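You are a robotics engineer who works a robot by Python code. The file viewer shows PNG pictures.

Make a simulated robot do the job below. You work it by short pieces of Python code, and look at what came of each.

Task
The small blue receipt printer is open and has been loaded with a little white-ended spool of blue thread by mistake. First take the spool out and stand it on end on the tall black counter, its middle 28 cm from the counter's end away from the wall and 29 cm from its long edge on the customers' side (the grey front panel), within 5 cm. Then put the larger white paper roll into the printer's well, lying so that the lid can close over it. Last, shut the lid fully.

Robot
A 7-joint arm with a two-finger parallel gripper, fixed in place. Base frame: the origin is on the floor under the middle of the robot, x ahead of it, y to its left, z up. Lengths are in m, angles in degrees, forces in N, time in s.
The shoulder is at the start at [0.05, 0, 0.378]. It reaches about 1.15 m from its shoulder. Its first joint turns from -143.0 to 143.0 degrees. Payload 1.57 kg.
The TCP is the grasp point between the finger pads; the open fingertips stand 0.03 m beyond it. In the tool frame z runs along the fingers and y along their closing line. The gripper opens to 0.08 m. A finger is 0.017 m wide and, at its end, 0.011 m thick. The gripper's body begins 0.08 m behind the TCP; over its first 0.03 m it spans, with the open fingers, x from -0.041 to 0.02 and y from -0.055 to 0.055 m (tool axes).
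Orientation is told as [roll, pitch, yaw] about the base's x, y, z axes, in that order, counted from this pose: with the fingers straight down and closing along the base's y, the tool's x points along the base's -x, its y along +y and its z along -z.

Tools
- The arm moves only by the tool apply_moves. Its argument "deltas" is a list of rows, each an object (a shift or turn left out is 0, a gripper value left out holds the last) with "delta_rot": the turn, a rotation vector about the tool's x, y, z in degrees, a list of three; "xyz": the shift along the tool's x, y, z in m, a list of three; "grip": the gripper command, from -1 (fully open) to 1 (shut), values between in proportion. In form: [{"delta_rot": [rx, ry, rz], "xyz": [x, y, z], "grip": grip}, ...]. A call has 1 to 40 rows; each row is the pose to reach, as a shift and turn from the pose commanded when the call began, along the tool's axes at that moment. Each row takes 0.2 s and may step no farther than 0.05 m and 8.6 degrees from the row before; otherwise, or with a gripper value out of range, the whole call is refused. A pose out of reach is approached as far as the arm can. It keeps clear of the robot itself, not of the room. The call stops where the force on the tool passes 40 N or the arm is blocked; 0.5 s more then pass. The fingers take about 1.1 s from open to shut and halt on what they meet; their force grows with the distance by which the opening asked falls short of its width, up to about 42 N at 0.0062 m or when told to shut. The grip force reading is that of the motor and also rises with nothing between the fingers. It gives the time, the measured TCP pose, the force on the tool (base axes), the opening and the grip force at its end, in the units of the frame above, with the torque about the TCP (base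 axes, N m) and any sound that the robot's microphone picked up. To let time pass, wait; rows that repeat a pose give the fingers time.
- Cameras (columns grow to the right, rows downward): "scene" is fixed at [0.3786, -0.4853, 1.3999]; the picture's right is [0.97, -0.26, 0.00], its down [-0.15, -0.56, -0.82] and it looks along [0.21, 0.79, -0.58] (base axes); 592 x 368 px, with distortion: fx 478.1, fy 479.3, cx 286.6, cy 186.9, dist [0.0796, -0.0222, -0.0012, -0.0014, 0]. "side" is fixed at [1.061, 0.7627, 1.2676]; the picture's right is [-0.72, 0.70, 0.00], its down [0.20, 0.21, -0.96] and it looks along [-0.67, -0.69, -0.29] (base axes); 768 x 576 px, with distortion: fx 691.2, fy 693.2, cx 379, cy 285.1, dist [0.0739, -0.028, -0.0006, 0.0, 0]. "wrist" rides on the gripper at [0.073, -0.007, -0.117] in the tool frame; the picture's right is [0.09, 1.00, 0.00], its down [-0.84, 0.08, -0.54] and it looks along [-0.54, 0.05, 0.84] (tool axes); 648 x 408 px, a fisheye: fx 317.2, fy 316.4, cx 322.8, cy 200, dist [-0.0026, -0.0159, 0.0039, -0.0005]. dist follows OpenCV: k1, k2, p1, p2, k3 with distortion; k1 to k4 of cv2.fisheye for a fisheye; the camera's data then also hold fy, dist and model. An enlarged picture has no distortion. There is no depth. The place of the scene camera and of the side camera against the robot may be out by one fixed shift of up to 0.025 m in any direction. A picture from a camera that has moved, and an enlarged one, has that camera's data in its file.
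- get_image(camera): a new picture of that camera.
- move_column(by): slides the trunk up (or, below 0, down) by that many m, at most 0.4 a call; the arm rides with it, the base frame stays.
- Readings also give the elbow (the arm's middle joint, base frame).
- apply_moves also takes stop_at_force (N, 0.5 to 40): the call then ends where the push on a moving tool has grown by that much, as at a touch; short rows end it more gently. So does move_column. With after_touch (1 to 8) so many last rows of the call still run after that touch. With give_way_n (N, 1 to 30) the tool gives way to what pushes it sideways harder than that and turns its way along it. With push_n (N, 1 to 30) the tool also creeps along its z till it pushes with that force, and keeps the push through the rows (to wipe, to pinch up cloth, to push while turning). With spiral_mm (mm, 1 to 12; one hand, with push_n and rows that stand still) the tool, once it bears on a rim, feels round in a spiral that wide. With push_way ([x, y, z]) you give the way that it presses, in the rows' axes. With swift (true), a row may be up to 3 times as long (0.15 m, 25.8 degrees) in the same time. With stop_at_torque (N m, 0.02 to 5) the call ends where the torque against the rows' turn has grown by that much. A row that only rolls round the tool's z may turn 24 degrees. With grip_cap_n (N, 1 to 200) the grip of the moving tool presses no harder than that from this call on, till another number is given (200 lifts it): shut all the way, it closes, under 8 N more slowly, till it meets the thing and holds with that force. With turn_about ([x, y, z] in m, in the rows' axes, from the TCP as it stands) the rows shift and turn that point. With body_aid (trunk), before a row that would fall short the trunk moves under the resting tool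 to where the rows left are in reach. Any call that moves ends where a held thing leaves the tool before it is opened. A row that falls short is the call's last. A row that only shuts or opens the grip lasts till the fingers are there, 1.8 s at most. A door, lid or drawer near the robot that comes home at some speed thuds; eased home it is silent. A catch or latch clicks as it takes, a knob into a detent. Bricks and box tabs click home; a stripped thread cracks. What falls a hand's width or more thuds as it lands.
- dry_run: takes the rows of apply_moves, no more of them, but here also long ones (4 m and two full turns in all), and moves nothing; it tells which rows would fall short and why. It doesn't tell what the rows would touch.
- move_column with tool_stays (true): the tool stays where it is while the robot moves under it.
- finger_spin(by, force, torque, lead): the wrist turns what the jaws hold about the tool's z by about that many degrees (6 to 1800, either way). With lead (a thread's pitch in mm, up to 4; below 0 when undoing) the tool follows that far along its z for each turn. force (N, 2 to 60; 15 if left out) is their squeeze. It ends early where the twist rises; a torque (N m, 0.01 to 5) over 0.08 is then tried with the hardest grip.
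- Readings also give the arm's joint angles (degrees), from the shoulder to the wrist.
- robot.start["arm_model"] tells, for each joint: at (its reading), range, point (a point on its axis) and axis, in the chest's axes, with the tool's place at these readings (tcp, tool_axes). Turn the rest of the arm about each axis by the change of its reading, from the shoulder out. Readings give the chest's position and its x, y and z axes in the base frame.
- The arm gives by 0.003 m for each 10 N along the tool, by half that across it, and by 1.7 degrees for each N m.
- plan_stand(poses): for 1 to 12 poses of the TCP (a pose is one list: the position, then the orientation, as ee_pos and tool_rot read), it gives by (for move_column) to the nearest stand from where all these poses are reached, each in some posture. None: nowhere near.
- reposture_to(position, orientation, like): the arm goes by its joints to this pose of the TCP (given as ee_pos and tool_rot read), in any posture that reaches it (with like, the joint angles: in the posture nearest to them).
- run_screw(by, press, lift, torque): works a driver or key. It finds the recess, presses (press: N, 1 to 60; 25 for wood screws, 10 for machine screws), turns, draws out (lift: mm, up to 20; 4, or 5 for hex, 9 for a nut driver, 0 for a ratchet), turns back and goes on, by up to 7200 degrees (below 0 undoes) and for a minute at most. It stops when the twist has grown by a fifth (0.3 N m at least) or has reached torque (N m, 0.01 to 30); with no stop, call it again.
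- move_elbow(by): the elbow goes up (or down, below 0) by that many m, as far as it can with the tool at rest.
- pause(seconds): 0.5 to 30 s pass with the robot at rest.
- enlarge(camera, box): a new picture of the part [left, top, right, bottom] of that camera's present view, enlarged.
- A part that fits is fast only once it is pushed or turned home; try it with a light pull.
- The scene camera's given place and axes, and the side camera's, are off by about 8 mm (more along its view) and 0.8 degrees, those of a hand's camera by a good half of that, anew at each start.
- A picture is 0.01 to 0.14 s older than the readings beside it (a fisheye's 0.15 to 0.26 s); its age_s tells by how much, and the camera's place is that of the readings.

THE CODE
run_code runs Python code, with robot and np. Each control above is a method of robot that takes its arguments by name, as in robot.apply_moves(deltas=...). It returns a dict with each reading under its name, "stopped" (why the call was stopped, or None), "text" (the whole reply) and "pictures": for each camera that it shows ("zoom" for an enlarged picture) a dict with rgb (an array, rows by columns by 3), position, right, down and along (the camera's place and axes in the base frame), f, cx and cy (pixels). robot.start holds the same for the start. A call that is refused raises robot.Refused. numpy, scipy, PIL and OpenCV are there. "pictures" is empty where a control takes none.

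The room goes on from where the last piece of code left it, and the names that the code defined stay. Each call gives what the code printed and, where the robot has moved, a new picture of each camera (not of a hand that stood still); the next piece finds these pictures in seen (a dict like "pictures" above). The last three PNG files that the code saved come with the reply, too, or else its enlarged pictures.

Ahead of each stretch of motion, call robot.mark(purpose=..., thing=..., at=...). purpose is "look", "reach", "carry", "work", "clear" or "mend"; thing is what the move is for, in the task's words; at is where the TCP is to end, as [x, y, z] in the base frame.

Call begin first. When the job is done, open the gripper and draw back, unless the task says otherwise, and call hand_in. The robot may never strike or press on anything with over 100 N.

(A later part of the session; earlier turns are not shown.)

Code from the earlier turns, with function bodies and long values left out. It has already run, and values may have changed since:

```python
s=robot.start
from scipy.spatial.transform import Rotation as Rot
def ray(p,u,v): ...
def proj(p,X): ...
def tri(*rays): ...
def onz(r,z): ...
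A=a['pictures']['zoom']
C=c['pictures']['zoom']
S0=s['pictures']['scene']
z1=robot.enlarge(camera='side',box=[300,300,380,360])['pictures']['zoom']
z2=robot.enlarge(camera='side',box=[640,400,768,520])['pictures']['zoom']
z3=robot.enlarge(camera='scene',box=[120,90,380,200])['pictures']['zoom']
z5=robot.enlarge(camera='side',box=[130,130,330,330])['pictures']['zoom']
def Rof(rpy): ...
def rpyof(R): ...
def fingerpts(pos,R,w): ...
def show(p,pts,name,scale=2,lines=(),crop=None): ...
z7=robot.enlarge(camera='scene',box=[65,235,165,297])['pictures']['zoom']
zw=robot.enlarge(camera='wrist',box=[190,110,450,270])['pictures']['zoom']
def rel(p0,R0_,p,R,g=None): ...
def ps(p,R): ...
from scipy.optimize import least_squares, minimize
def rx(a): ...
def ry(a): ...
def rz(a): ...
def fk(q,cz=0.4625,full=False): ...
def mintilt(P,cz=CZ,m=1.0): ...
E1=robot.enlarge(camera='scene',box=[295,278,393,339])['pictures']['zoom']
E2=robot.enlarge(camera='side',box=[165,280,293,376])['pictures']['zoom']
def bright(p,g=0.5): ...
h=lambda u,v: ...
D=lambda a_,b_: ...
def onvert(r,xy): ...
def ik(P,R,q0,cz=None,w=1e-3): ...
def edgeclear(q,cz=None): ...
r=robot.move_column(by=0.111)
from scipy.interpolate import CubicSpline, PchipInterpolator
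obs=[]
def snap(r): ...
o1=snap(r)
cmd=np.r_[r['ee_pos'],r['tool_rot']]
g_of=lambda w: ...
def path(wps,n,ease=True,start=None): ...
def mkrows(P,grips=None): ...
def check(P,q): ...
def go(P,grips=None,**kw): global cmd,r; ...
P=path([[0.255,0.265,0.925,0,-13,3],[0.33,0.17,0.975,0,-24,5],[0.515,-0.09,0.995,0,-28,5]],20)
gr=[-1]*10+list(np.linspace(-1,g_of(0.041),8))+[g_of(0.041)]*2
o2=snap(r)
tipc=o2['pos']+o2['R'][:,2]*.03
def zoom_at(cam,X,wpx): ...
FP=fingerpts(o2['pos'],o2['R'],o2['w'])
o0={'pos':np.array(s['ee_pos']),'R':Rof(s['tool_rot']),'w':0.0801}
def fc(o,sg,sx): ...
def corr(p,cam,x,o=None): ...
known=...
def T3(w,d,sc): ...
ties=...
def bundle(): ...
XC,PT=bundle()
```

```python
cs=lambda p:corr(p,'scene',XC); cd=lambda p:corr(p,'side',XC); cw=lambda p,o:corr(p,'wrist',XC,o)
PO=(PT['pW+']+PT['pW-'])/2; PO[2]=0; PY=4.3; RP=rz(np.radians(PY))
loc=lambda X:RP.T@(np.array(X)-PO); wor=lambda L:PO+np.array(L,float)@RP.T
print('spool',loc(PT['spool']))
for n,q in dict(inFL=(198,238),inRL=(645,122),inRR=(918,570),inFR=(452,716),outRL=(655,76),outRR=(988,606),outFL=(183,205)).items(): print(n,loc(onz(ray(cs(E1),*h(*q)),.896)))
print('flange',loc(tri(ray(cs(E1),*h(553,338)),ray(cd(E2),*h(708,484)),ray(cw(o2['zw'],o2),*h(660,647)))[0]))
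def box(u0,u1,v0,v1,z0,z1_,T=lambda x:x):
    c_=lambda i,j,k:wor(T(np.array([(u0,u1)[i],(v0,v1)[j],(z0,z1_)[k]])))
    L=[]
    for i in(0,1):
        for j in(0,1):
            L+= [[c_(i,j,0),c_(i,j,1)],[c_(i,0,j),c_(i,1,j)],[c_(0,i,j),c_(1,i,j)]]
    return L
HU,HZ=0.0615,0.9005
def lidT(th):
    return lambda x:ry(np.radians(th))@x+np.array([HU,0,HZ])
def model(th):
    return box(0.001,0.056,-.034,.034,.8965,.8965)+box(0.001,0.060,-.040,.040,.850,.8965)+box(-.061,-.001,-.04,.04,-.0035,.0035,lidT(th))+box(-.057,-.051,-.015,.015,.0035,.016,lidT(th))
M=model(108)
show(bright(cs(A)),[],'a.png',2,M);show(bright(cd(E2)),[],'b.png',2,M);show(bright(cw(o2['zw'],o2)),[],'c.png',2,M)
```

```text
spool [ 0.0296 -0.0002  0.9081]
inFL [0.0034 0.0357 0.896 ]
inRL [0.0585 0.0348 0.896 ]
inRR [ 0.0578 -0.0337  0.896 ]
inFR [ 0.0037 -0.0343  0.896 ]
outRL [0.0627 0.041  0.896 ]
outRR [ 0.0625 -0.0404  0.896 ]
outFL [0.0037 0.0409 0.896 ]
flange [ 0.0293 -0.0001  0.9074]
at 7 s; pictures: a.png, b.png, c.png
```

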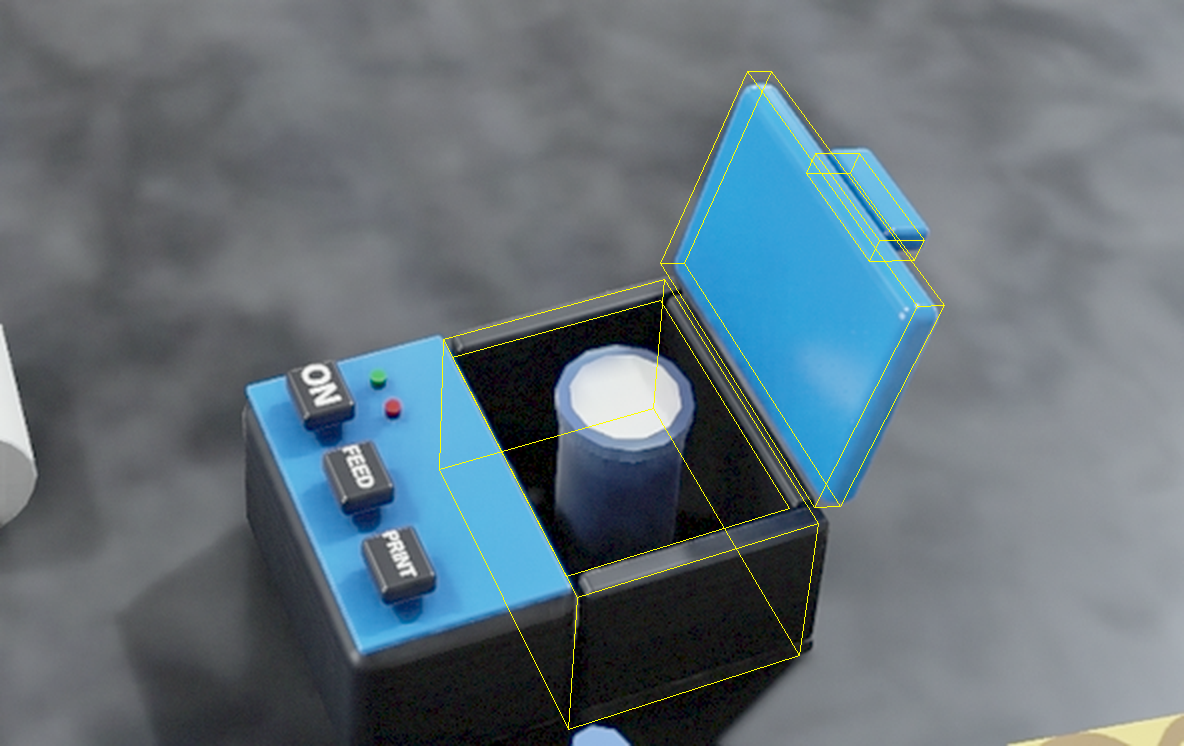

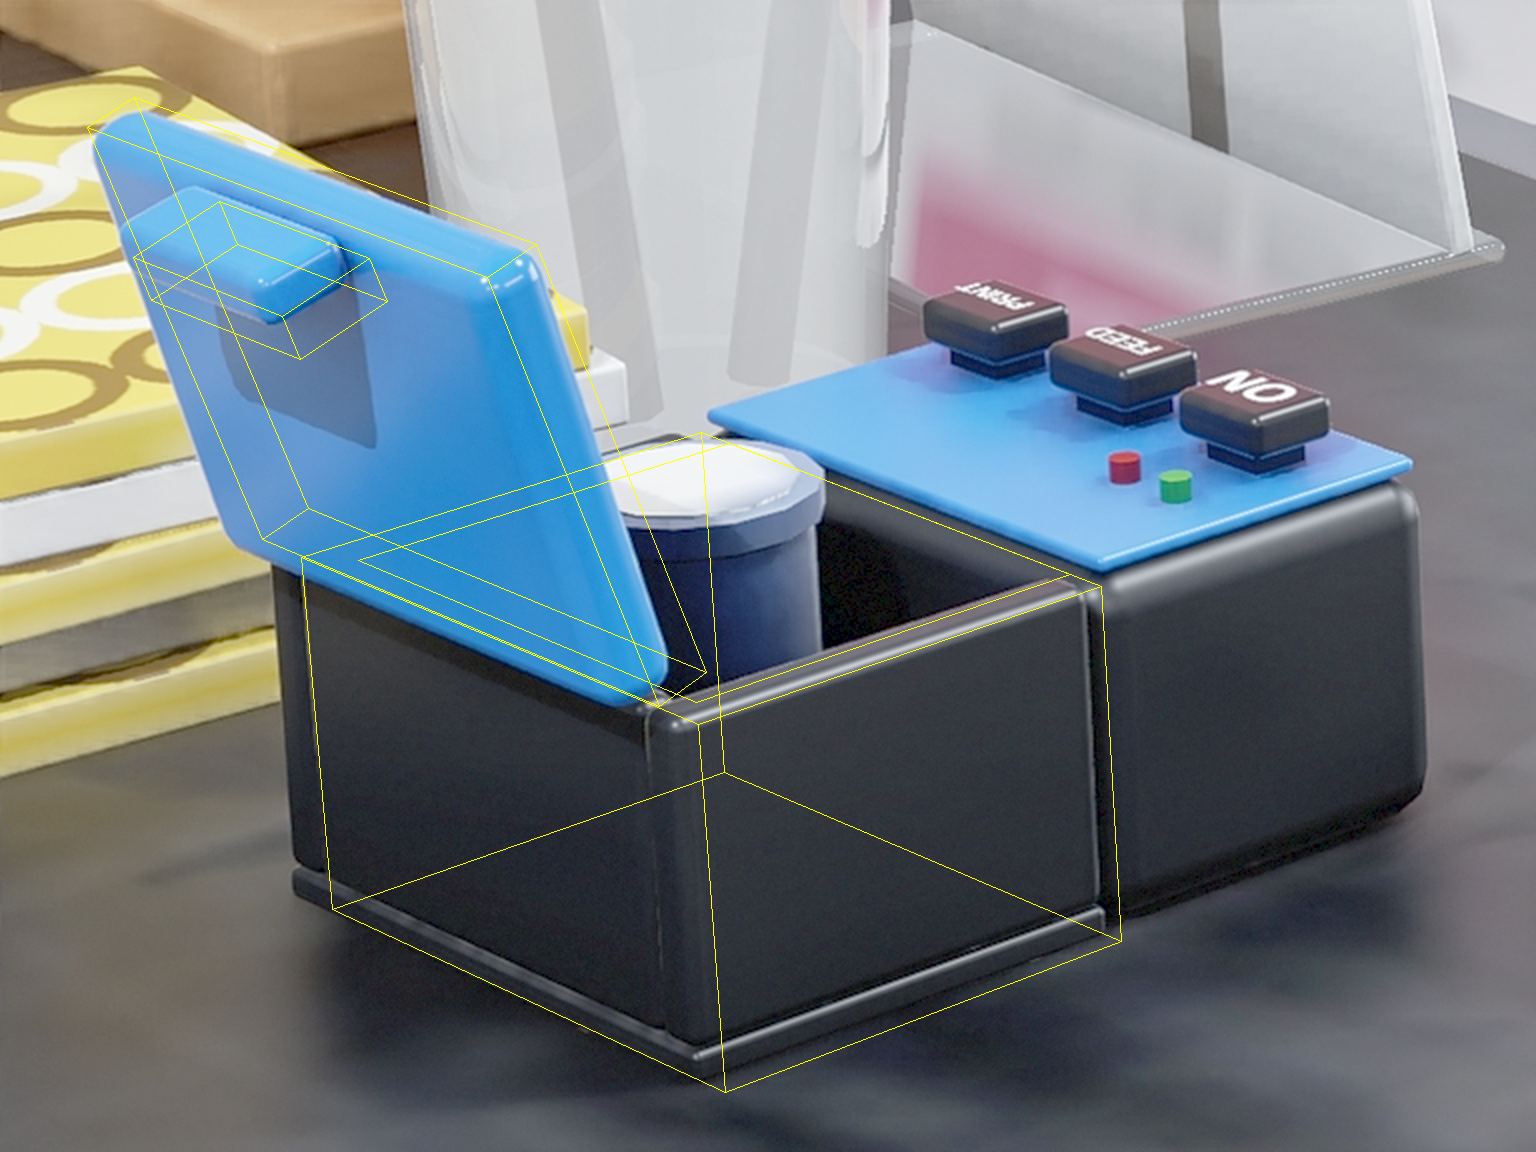

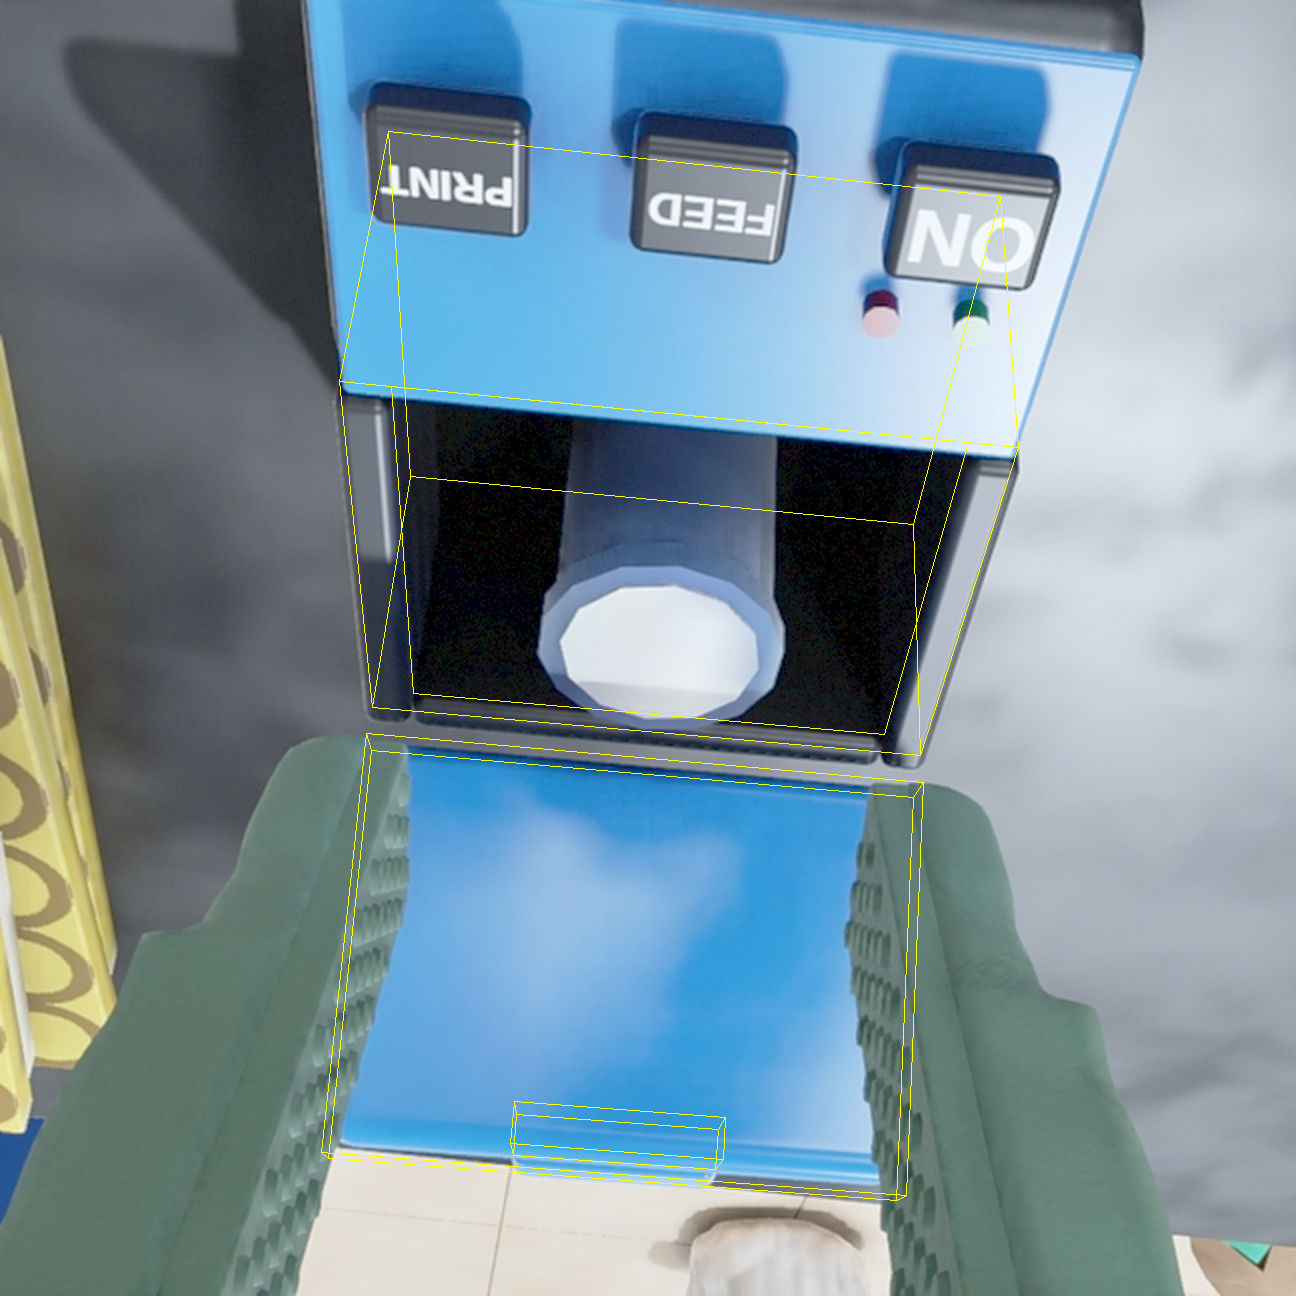

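```python
def tcp_from_tip(tip,rpy): return np.r_[np.array(tip)-Rof(rpy)[:,2]*.03,rpy]
def rebase():
    global cmd
    cmd=np.r_[r['ee_pos'],r['tool_rot']]
def tipnow(): return np.array(r['ee_pos'])+Rof(r['tool_rot'])[:,2]*.03
def look(X,ww=200,lines=(),g=.7,sc=1):
    o=snap(r)
    X=np.array(X,float)
    def za(cam,wpx):
        p=corr(o[cam],cam,XC,o); u,v=proj(p,X)[0]
        H,W_=p['rgb'].shape[:2]; hp=wpx*(H/W_ if cam!='wrist' else 1)
        l=min(max(u-wpx/2,0),W_-wpx);t=min(max(v-hp/2,0),H-hp)
        return robot.enlarge(camera=cam,box=[int(l),int(t),int(l+wpx),int(t+hp)])['pictures']['zoom']
    o['zs']=za('scene',130);o['zd']=za('side',128);o['zw']=za('wrist',ww)
    FP=fingerpts(o['pos'],o['R'],o['w'])
    show(bright(cs(o['zs']),g),FP,'a.png',2,lines);show(bright(cd(o['zd']),g),FP,'b.png',sc,lines);show(bright(cw(o['zw'],o),g),FP,'c.png',sc,lines)
    return o
rebase()
rpyS=[0,-28,PY]
G=tcp_from_tip(wor([0.0345,0,0.892]),rpyS)
G1=tcp_from_tip(wor([0.0345-0.011,0,0.914]),rpyS)
robot.mark(purpose='reach',thing='spool of blue thread',at=[float(x) for x in G[:3]])
P=path([G1],7)
go(P)
print(loc(tipnow()))
o3=look(PT['spool'])
```

```text
time: 9.8
ee_pos: [0.5512, -0.0849, 0.9411]
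tool_rot: [-0.1, -27.9, 4.6]
wrist_force: [0.5, 0.3, -0.8]
wrist_torque: [0.01, 0.01, 0.0]
gripper_width: 0.0408
grip_force: 0.1
joint angles: [-41.1, -1.4, 19.2, 10.6, -53.0, 33.6, 0.4]
elbow: [0.2123, -0.1125, 1.0738]
joints allow a turn about the tool's z of: [180.0, -180.0]
trunk travel left (down, up): [-0.209, 0.001]
chest position: [0.0007, -0.0007, 0.5747]
chest axes: [[1.0, 0.0, -0.0008], [0.0, 1.0, -0.0003], [0.0008, 0.0003, 1.0]]
cmd [  0.5509  -0.0856   0.9405   0.     -28.       4.3   ]
[0.0238 0.0007 0.9146]
at 10 s; pictures: scene, wrist, side, a.png, b.png, c.png
```

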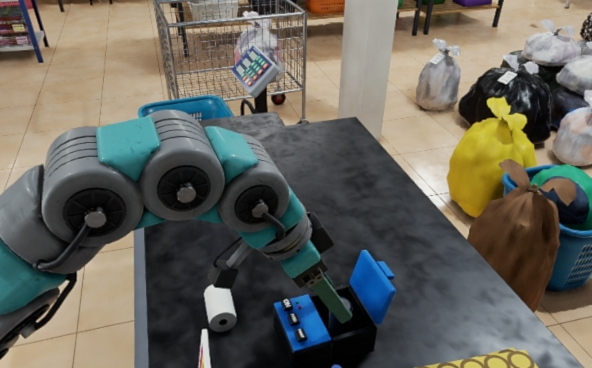

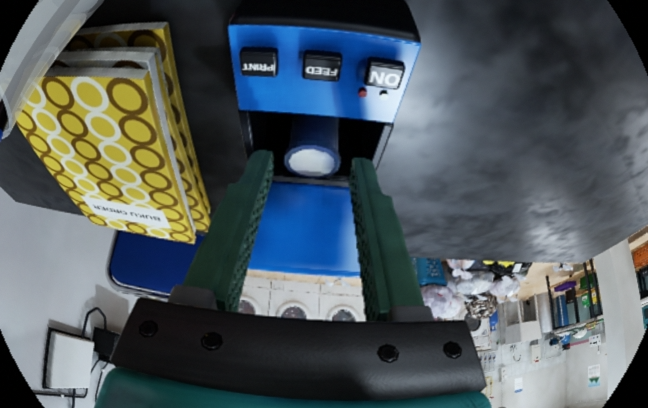

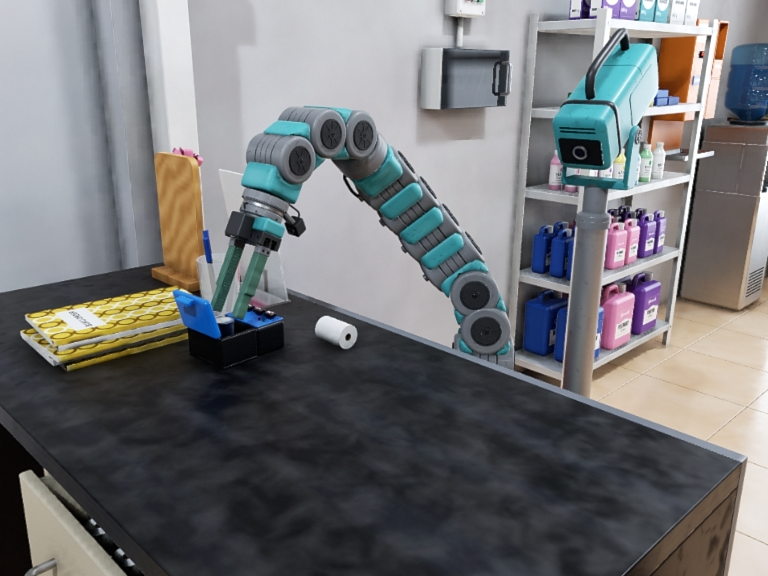

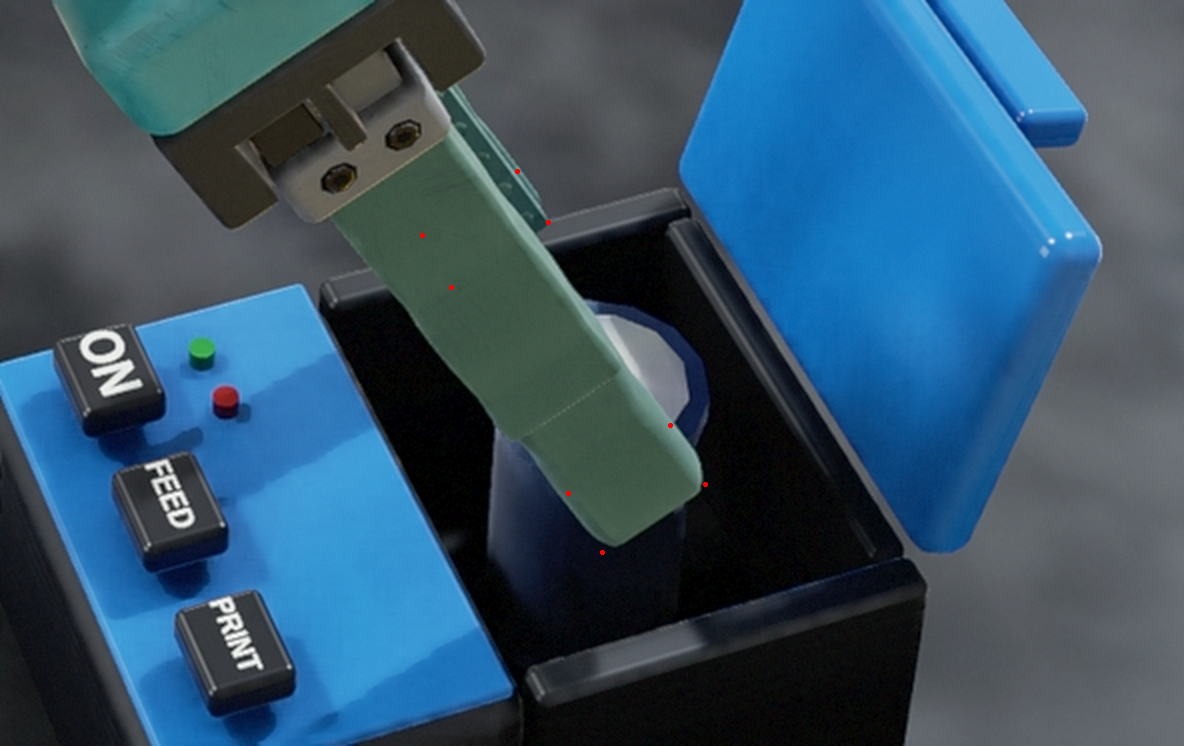

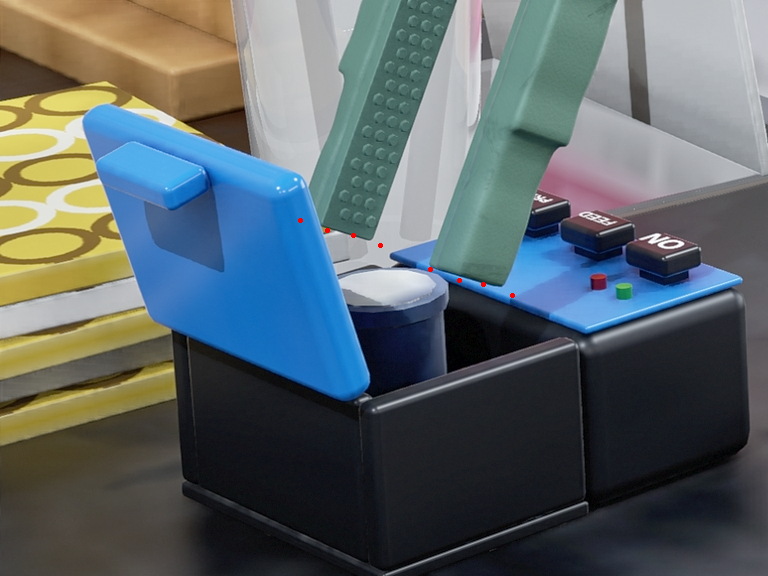

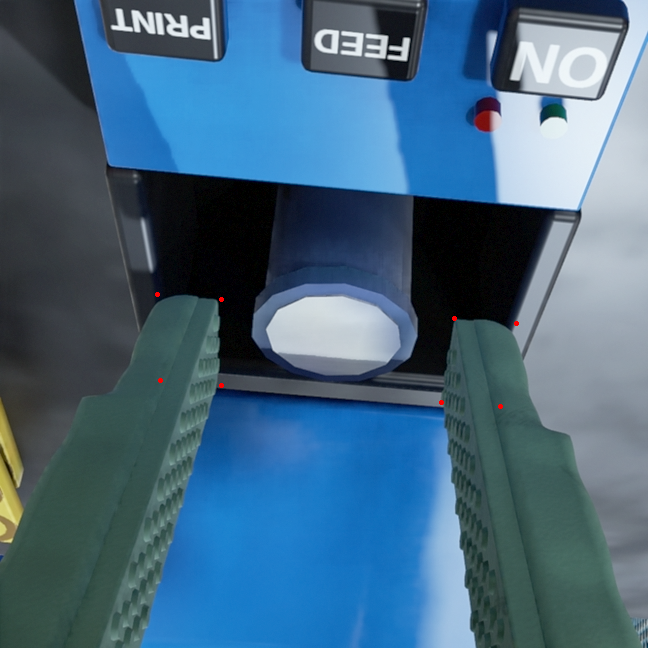

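```python
rebase()
P=path([G],4)
go(P,stop_at_force=6)
print(loc(tipnow()))
if r['stopped'] is None:
    go([cmd],[1],grip_cap_n=15)
o4=look(PT['spool'])
```

```text
time: 11.3
ee_pos: [0.5622, -0.0843, 0.9194]
tool_rot: [-0.2, -27.9, 4.6]
wrist_force: [-0.4, 0.1, -0.8]
wrist_torque: [-0.01, 0.0, 0.02]
gripper_width: 0.0408
grip_force: 0.0
joint angles: [-39.3, -1.5, 20.4, 11.9, -53.5, 32.2, 2.1]
elbow: [0.2152, -0.1216, 1.0654]
joints allow a turn about the tool's z of: [180.0, -190.0]
trunk travel left (down, up): [-0.209, 0.001]
chest position: [0.0007, -0.0007, 0.5747]
chest axes: [[1.0, 0.0, -0.0009], [0.0, 1.0, -0.0003], [0.0009, 0.0003, 1.0]]
cmd [  0.5619  -0.0847   0.9185   0.     -28.       4.3   ]
[0.0348 0.0004 0.8929]
time: 12.9
ee_pos: [0.5622, -0.0841, 0.9197]
tool_rot: [0.0, -28.3, 4.3]
wrist_force: [0.3, 1.2, 2.5]
mean force: [0.01, -0.13, 0.55]
wrist_torque: [0.07, 0.01, 0.02]
gripper_width: 0.0308
grip_force: 11.9
joint angles: [-39.1, -1.6, 20.4, 12.1, -53.5, 32.1, 2.3]
elbow: [0.2161, -0.1201, 1.0663]
joints allow a turn about the tool's z of: [180.0, -190.0]
trunk travel left (down, up): [-0.209, 0.001]
chest position: [0.0006, -0.0007, 0.5747]
chest axes: [[1.0, 0.0, -0.0007], [0.0, 1.0, -0.0004], [0.0007, 0.0004, 1.0]]
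cmd [  0.5619  -0.0847   0.9185   0.     -28.       4.3   ]
at 13 s; pictures: scene, wrist, side, a.png, b.png, c.png
```

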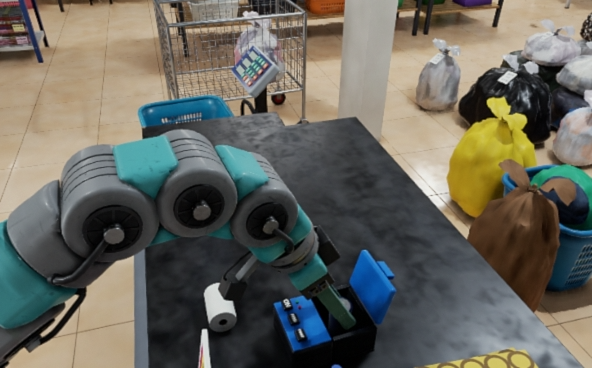

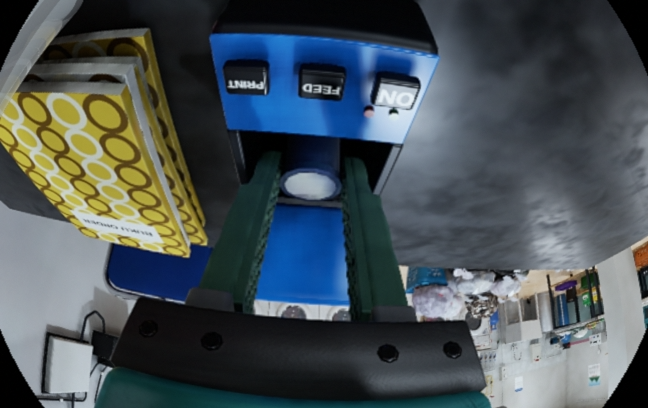

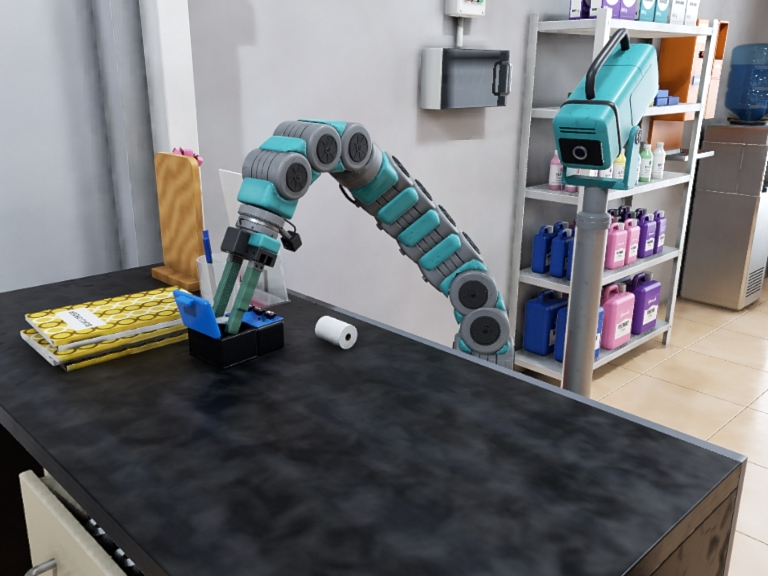

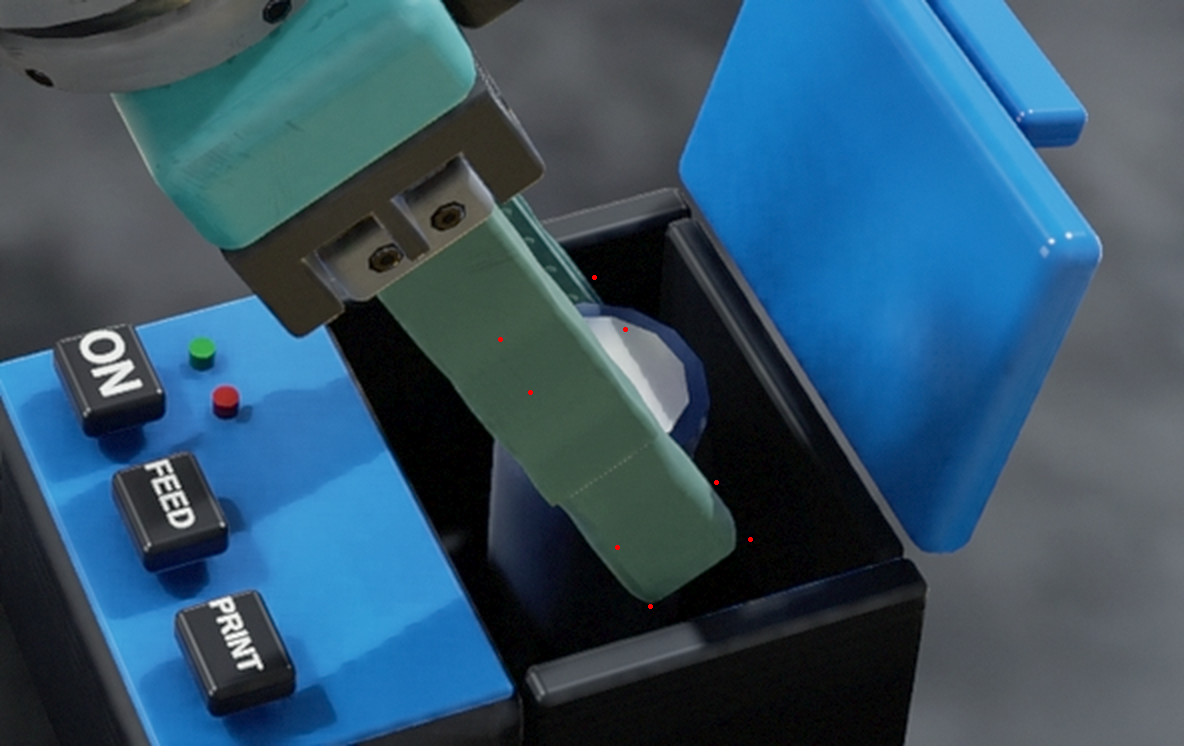

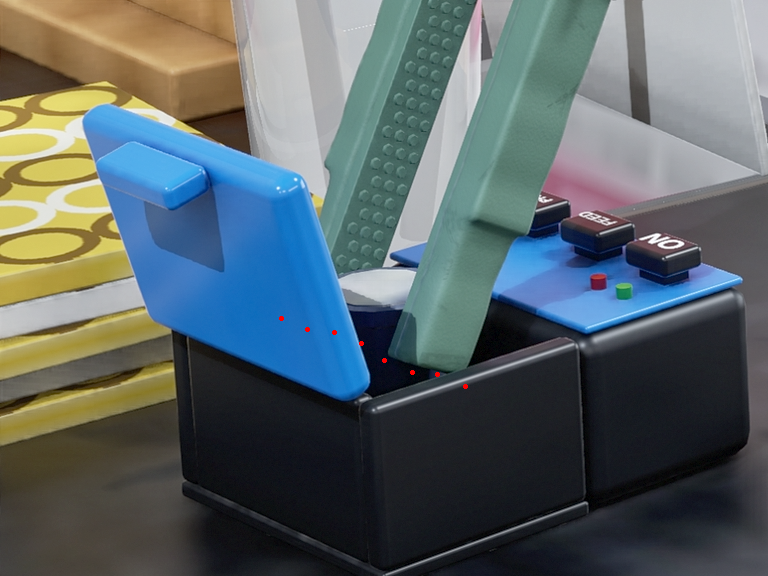

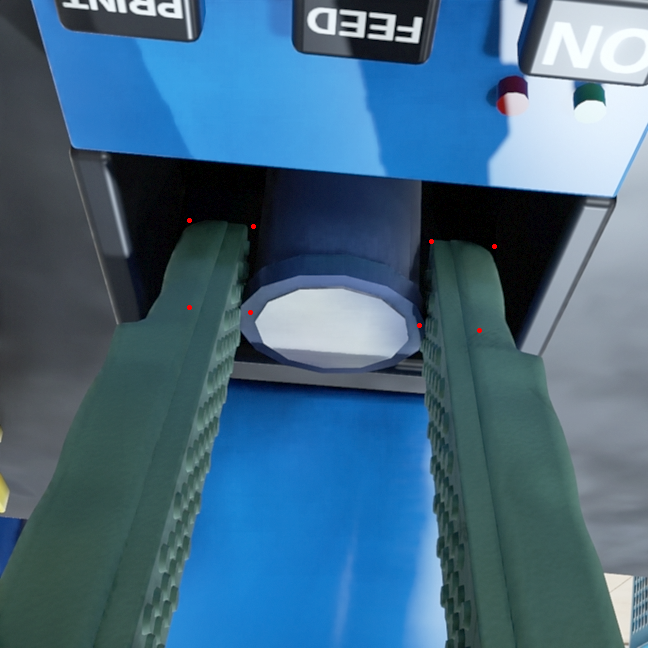

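```python
zc=0.850
print('front grey',[onz(ray(cs(z3),*q),zc) for q in [(27,186),(29,372)]],onz(ray(cs(S0),135,367),zc),[onz(ray(cd(z2),*q),zc) for q in [(654,270),(0,32)]],onz(ray(cd(z1),767,211),zc))
print('front black',[onz(ray(cs(z3),*q),zc) for q in [(46,184),(52,372)]],onz(ray(cd(z1),767,259),zc))
print('end',onz(ray(cs(z3),536,122),zc),onz(ray(cd(z2),330,574),zc))
TG=np.array([0.597,0.264]); yw=22
PL=np.r_[TG-0.0088*np.array([np.cos(np.radians(yw)),np.sin(np.radians(yw))]),0.924,0,-28,yw]
c0=cmd.copy()
P=path([c0+[0,0,0.045,0,0,0],c0+[-.002,0.018,0.066,0,0,1],[0.575,0.12,0.972,0,-28,14],PL+[-.001,-.012,.018,0,0,-.6],PL],22)
check(P,r['joint angles'])
print(robot.dry_run(deltas=mkrows(P))['text'])
```

```text
front grey [array([0.3003, 0.5442, 0.85  ]), array([0.3007, 0.2349, 0.85  ])] [ 0.3034 -0.0608  0.85  ] [array([0.301 , 0.5445, 0.85  ]), array([0.3023, 0.3815, 0.85  ])] [ 0.3058 -0.0312  0.85  ]
front black [array([0.3189, 0.5432, 0.85  ]), array([0.3181, 0.23  , 0.85  ])] [ 0.3219 -0.0145  0.85  ]
end [0.8469 0.5391 0.85  ] [0.466 0.542 0.85 ]
[  0.562  -0.085   0.927   0.    -28.      4.3  ] tip [ 0.576 -0.084  0.901] [-40.  -1.  20.  11. -53.  33.   1.] 0.0 0.204 0.009 0.0
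[  0.562  -0.085   0.939   0.    -28.      4.3  ] tip [ 0.576 -0.084  0.912] [-41.  -1.  19.  10. -52.  33.  -0.] 0.0 0.204 0.011 0.0
[  0.562  -0.085   0.952   0.    -28.      4.3  ] tip [ 0.576 -0.084  0.925] [-41.  -0.  19.   9. -51.  34.  -2.] 0.0 0.2 0.013 0.0
[  0.562  -0.084   0.966   0.    -28.      4.319] tip [ 0.576 -0.083  0.94 ] [-42.   1.  18.   7. -50.  35.  -5.] 0.0 0.195 0.014 0.0
[  0.56   -0.072   0.982   0.    -28.      4.997] tip [ 0.574 -0.071  0.956] [-43.   2.  17.   6. -48.  36.  -7.] 0.0 0.189 0.02 0.7
[  0.56   -0.056   0.984   0.    -28.      5.837] tip [ 0.574 -0.055  0.958] [-44.   2.  16.   6. -47.  36.  -6.] 0.0 0.189 0.016 0.8
[  0.561  -0.037   0.984   0.    -28.      6.754] tip [ 0.575 -0.036  0.957] [-45.   2.  16.   6. -47.  36.  -5.] 0.0 0.19 0.019 0.9
[  0.562  -0.015   0.983   0.    -28.      7.778] tip [ 0.576 -0.013  0.956] [-46.   2.  16.   7. -46.  36.  -3.] 0.0 0.19 0.022 1.0
[  0.564   0.01    0.981   0.    -28.      8.897] tip [0.578 0.012 0.955] [-48.   2.  15.   7. -46.  36.  -1.] 0.0 0.189 0.025 1.1
[  0.567   0.037   0.98    0.    -28.     10.093] tip [0.581 0.04  0.953] [-49.   2.  15.   7. -45.  36.   0.] 0.0 0.187 0.027 1.2
[  0.57    0.065   0.977   0.    -28.     11.344] tip [0.583 0.068 0.951] [-51.   3.  15.   7. -44.  35.   2.] 0.0 0.184 0.028 1.3
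[  0.572   0.092   0.975   0.    -28.     12.624] tip [0.586 0.095 0.948] [-52.   3.  14.   7. -43.  35.   3.] 0.0 0.18 0.028 1.3
[  0.575   0.118   0.972   0.    -28.     13.907] tip [0.589 0.122 0.946] [-54.   4.  14.   6. -42.  35.   3.] 0.0 0.176 0.026 1.3
[  0.577   0.143   0.969   0.    -28.     15.264] tip [0.591 0.147 0.943] [-55.   4.  14.   6. -40.  35.   3.] 0.0 0.171 0.025 1.4
[  0.58    0.168   0.966   0.    -28.     16.71 ] tip [0.593 0.172 0.939] [-56.   5.  13.   6. -39.  35.   3.] 0.0 0.166 0.025 1.4
[  0.582   0.192   0.962   0.    -28.     18.094] tip [0.596 0.196 0.935] [-57.   6.  13.   5. -38.  35.   3.] 0.0 0.161 0.024 1.4
[  0.584   0.212   0.957   0.    -28.     19.307] tip [0.598 0.217 0.93 ] [-58.   6.  13.   5. -37.  35.   3.] 0.0 0.156 0.021 1.2
[  0.586   0.229   0.952   0.    -28.     20.285] tip [0.599 0.233 0.925] [-59.   7.  13.   5. -36.  35.   3.] 0.0 0.153 0.018 1.0
[  0.587   0.241   0.946   0.    -28.     21.009] tip [0.6   0.246 0.92 ] [-59.   7.  13.   5. -36.  34.   4.] 0.0 0.15 0.014 0.7
[  0.588   0.251   0.94    0.    -28.     21.499] tip [0.601 0.256 0.914] [-60.   7.  13.   5. -36.  34.   4.] 0.0 0.149 0.011 0.5
[  0.589   0.257   0.932   0.    -28.     21.804] tip [0.602 0.262 0.905] [-61.   7.  14.   6. -36.  33.   5.] 0.0 0.15 0.011 0.3
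[  0.589   0.261   0.924   0.    -28.     22.   ] tip [0.602 0.266 0.898] [-61.   7.  14.   7. -37.  33.   6.] 0.0 0.151 0.009 0.2
every row is in reach
at 13 s; pictures: scene, wrist, side
```

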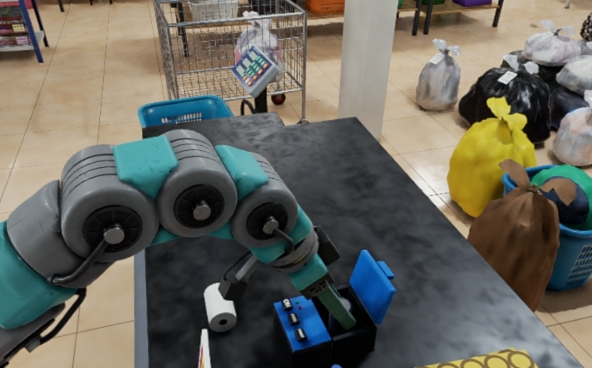

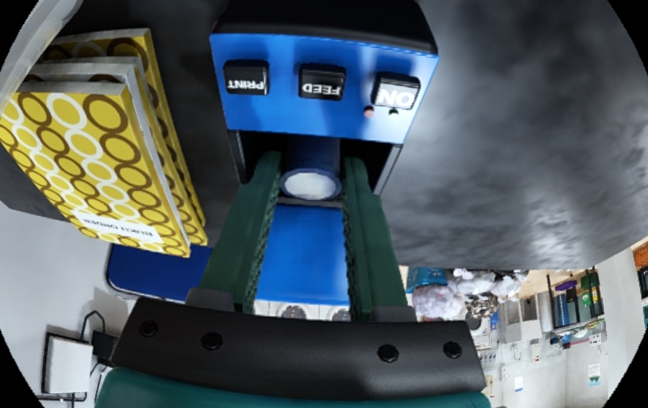

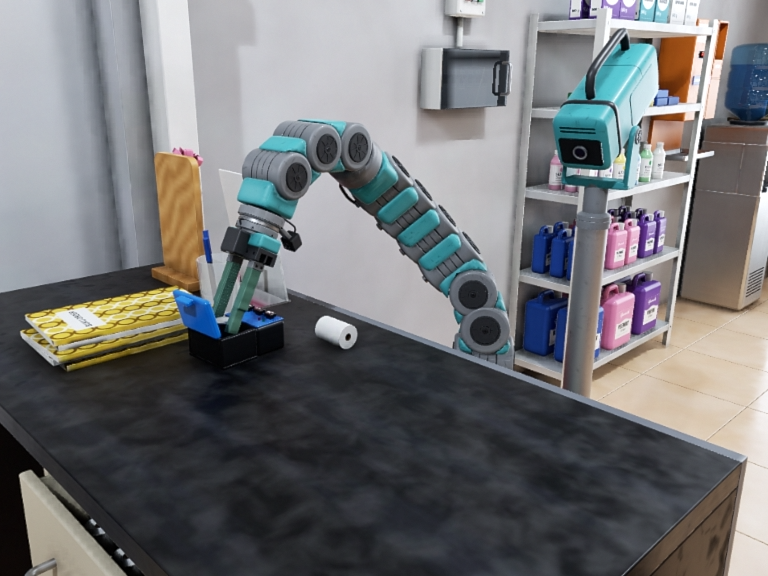

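```python
TG=np.array([0.597,0.262])
PL=np.r_[TG-0.0088*np.array([np.cos(np.radians(yw)),np.sin(np.radians(yw))]),0.924,0,-28,yw]
P=path([c0+[0,0,0.050,0,0,0],c0+[-.002,0.016,0.068,0,0,1],[0.575,0.12,0.972,0,-28,14],PL+[-.001,-.012,.018,0,0,-.6],PL],23)
robot.mark(purpose='carry',thing='spool of blue thread',at=[float(PL[0]),float(PL[1]),0.916])
go(P)
o5=look([*TG,0.885],ww=240)
```

```text
time: 18.6
ee_pos: [0.5884, 0.2573, 0.9237]
tool_rot: [-0.2, -28.3, 22.1]
wrist_force: [-0.2, -0.1, 0.0]
wrist_torque: [0.03, 0.0, -0.01]
gripper_width: 0.0308
grip_force: 11.9
joint angles: [-64.2, 6.0, 15.3, 6.9, -40.7, 32.5, 6.9]
elbow: [0.2783, 0.1013, 1.067]
joints allow a turn about the tool's z of: [180.0, -170.0]
trunk travel left (down, up): [-0.209, 0.001]
chest position: [0.0004, 0.0008, 0.5765]
chest axes: [[1.0, 0.0, -0.0013], [0.0, 1.0, -0.0019], [0.0013, 0.0019, 1.0]]
cmd [  0.5888   0.2587   0.924    0.     -28.      22.    ]
at 19 s; pictures: scene, wrist, side, a.png, b.png, c.png
```

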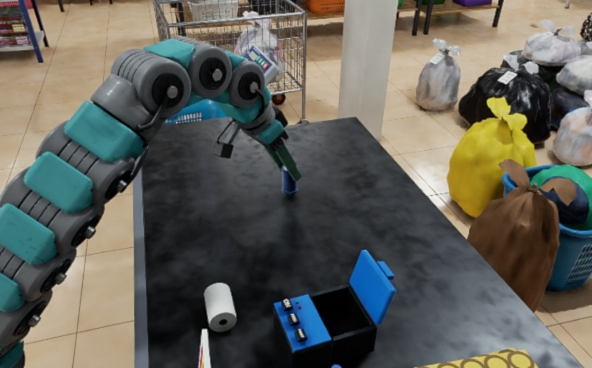

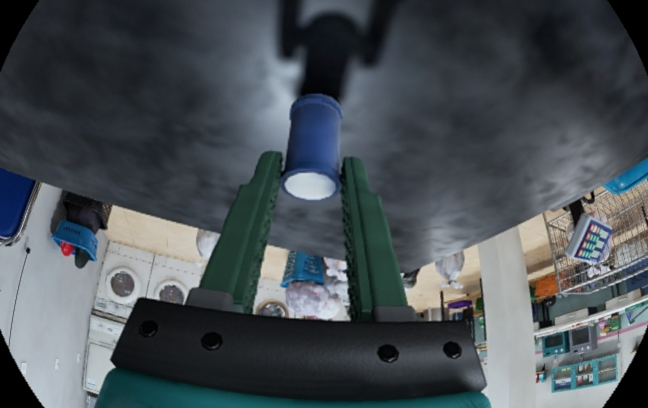

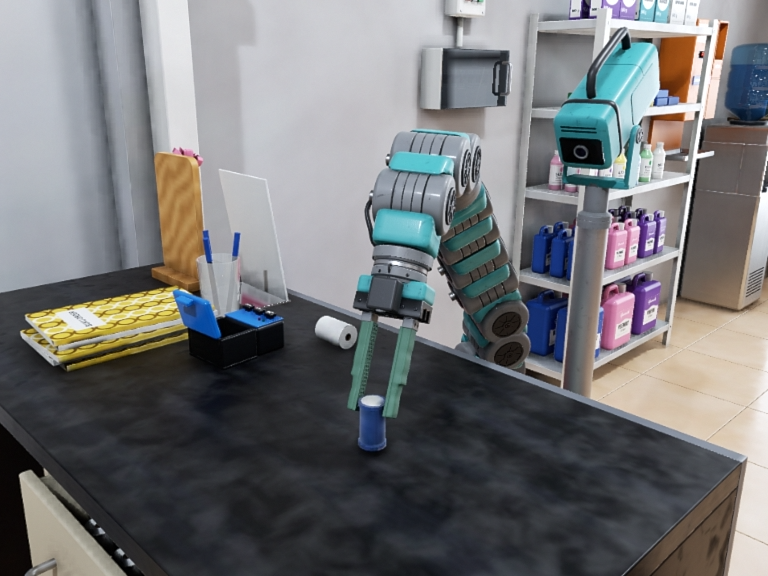

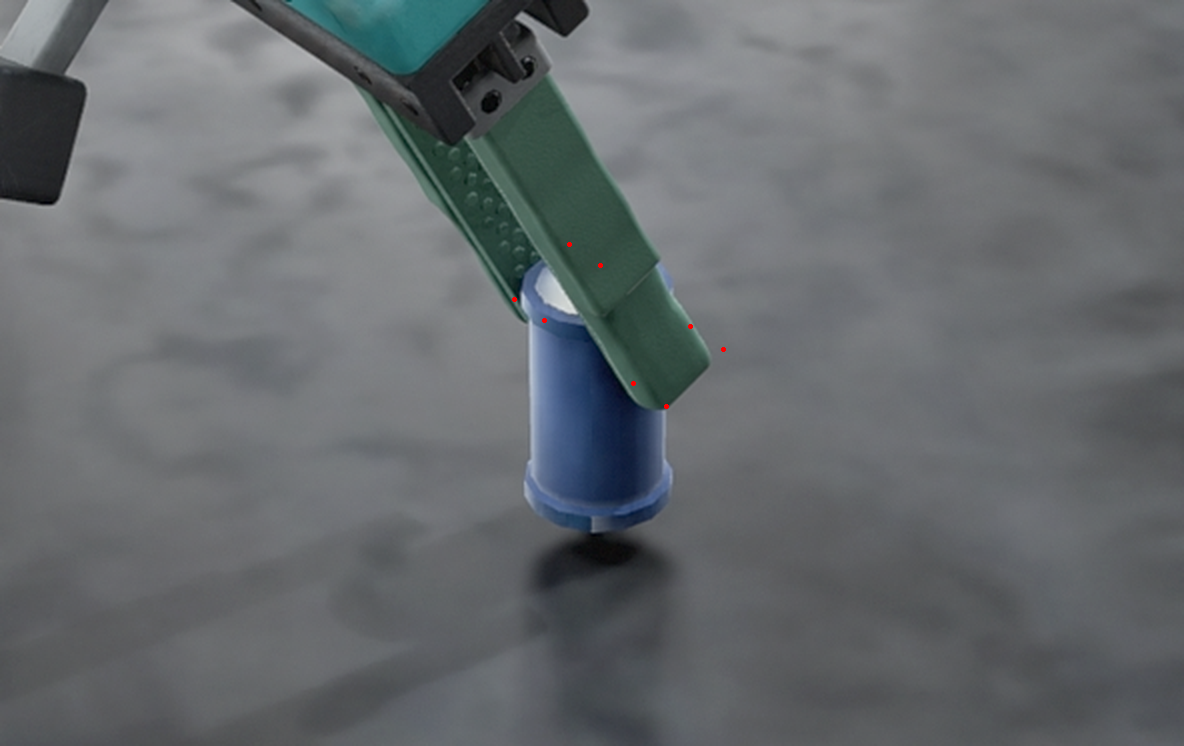

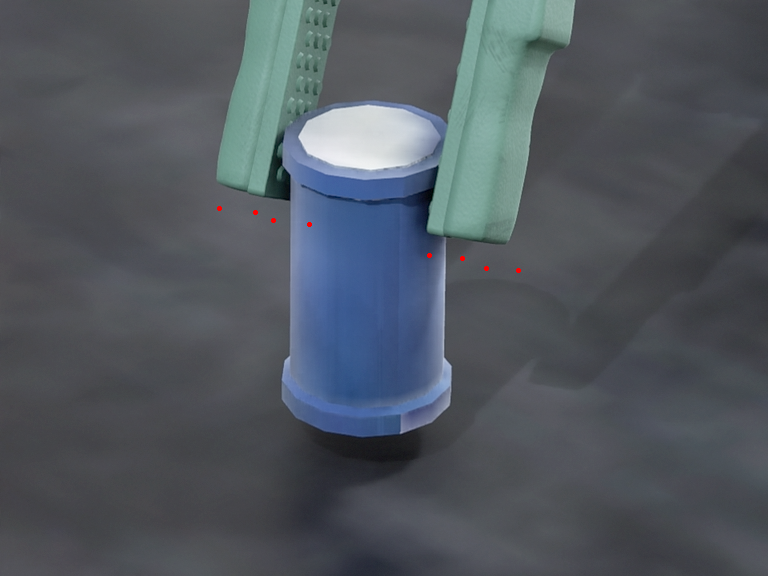

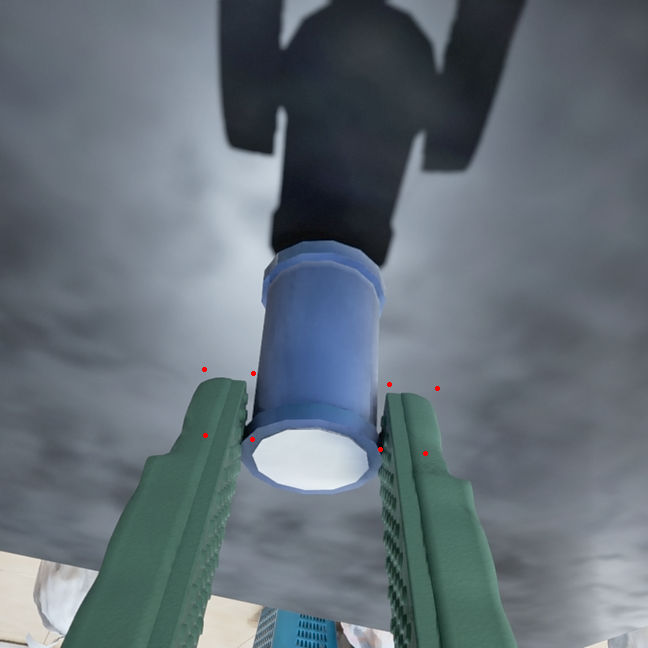

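```python
c0=cmd.copy()
P=[c0+[0,0,-d_,0,0,0] for d_ in [.003,.0055,.007,.008,.009,.010,.011,.012,.013,.014,.015,.016]]
go(P,stop_at_force=2.5)
o6=look([*TG,0.88],ww=240)
for o in obs: 
    w=o['wrist']; print(o['R'].T@(w['position']-o['pos']), o['R'].T@w['along'])
```

```text
time: 20.5
ee_pos: [0.5889, 0.2585, 0.9162]
tool_rot: [-0.2, -28.3, 22.1]
wrist_force: [0.1, -0.4, 0.5]
wrist_torque: [-0.01, 0.02, 0.0]
gripper_width: 0.0308
grip_force: 12.4
joint angles: [-63.8, 5.7, 15.5, 7.7, -40.9, 31.8, 8.1]
elbow: [0.2791, 0.0948, 1.0619]
joints allow a turn about the tool's z of: [160.0, -180.0]
trunk travel left (down, up): [-0.211, -0.001]
chest position: [0.0004, 0.0008, 0.5765]
chest axes: [[1.0, 0.0, -0.0013], [0.0, 1.0, -0.002], [0.0013, 0.002, 1.0]]
stopped in row 7: the force on the tool changed by as much as was asked; the commanded pose now lies on the row's line, as far along as the tool got
cmd [  0.5889   0.2585   0.9162  -0.2    -28.3     22.1   ]
[ 0.0724 -0.0063 -0.1175] [-0.538   0.0506  0.8413]
[ 0.0723 -0.0064 -0.1164] [-0.5387  0.0507  0.8411]
[ 0.0725 -0.0065 -0.1165] [-0.5406  0.0494  0.8399]
[ 0.0732 -0.0071 -0.1172] [-0.5406  0.052   0.8397]
[ 0.0714 -0.0073 -0.1182] [-0.5403  0.05    0.84  ]
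[ 0.073  -0.0058 -0.1174] [-0.5404  0.0507  0.8398]
at 20 s; pictures: scene, wrist, side, a.png, b.png, c.png
```

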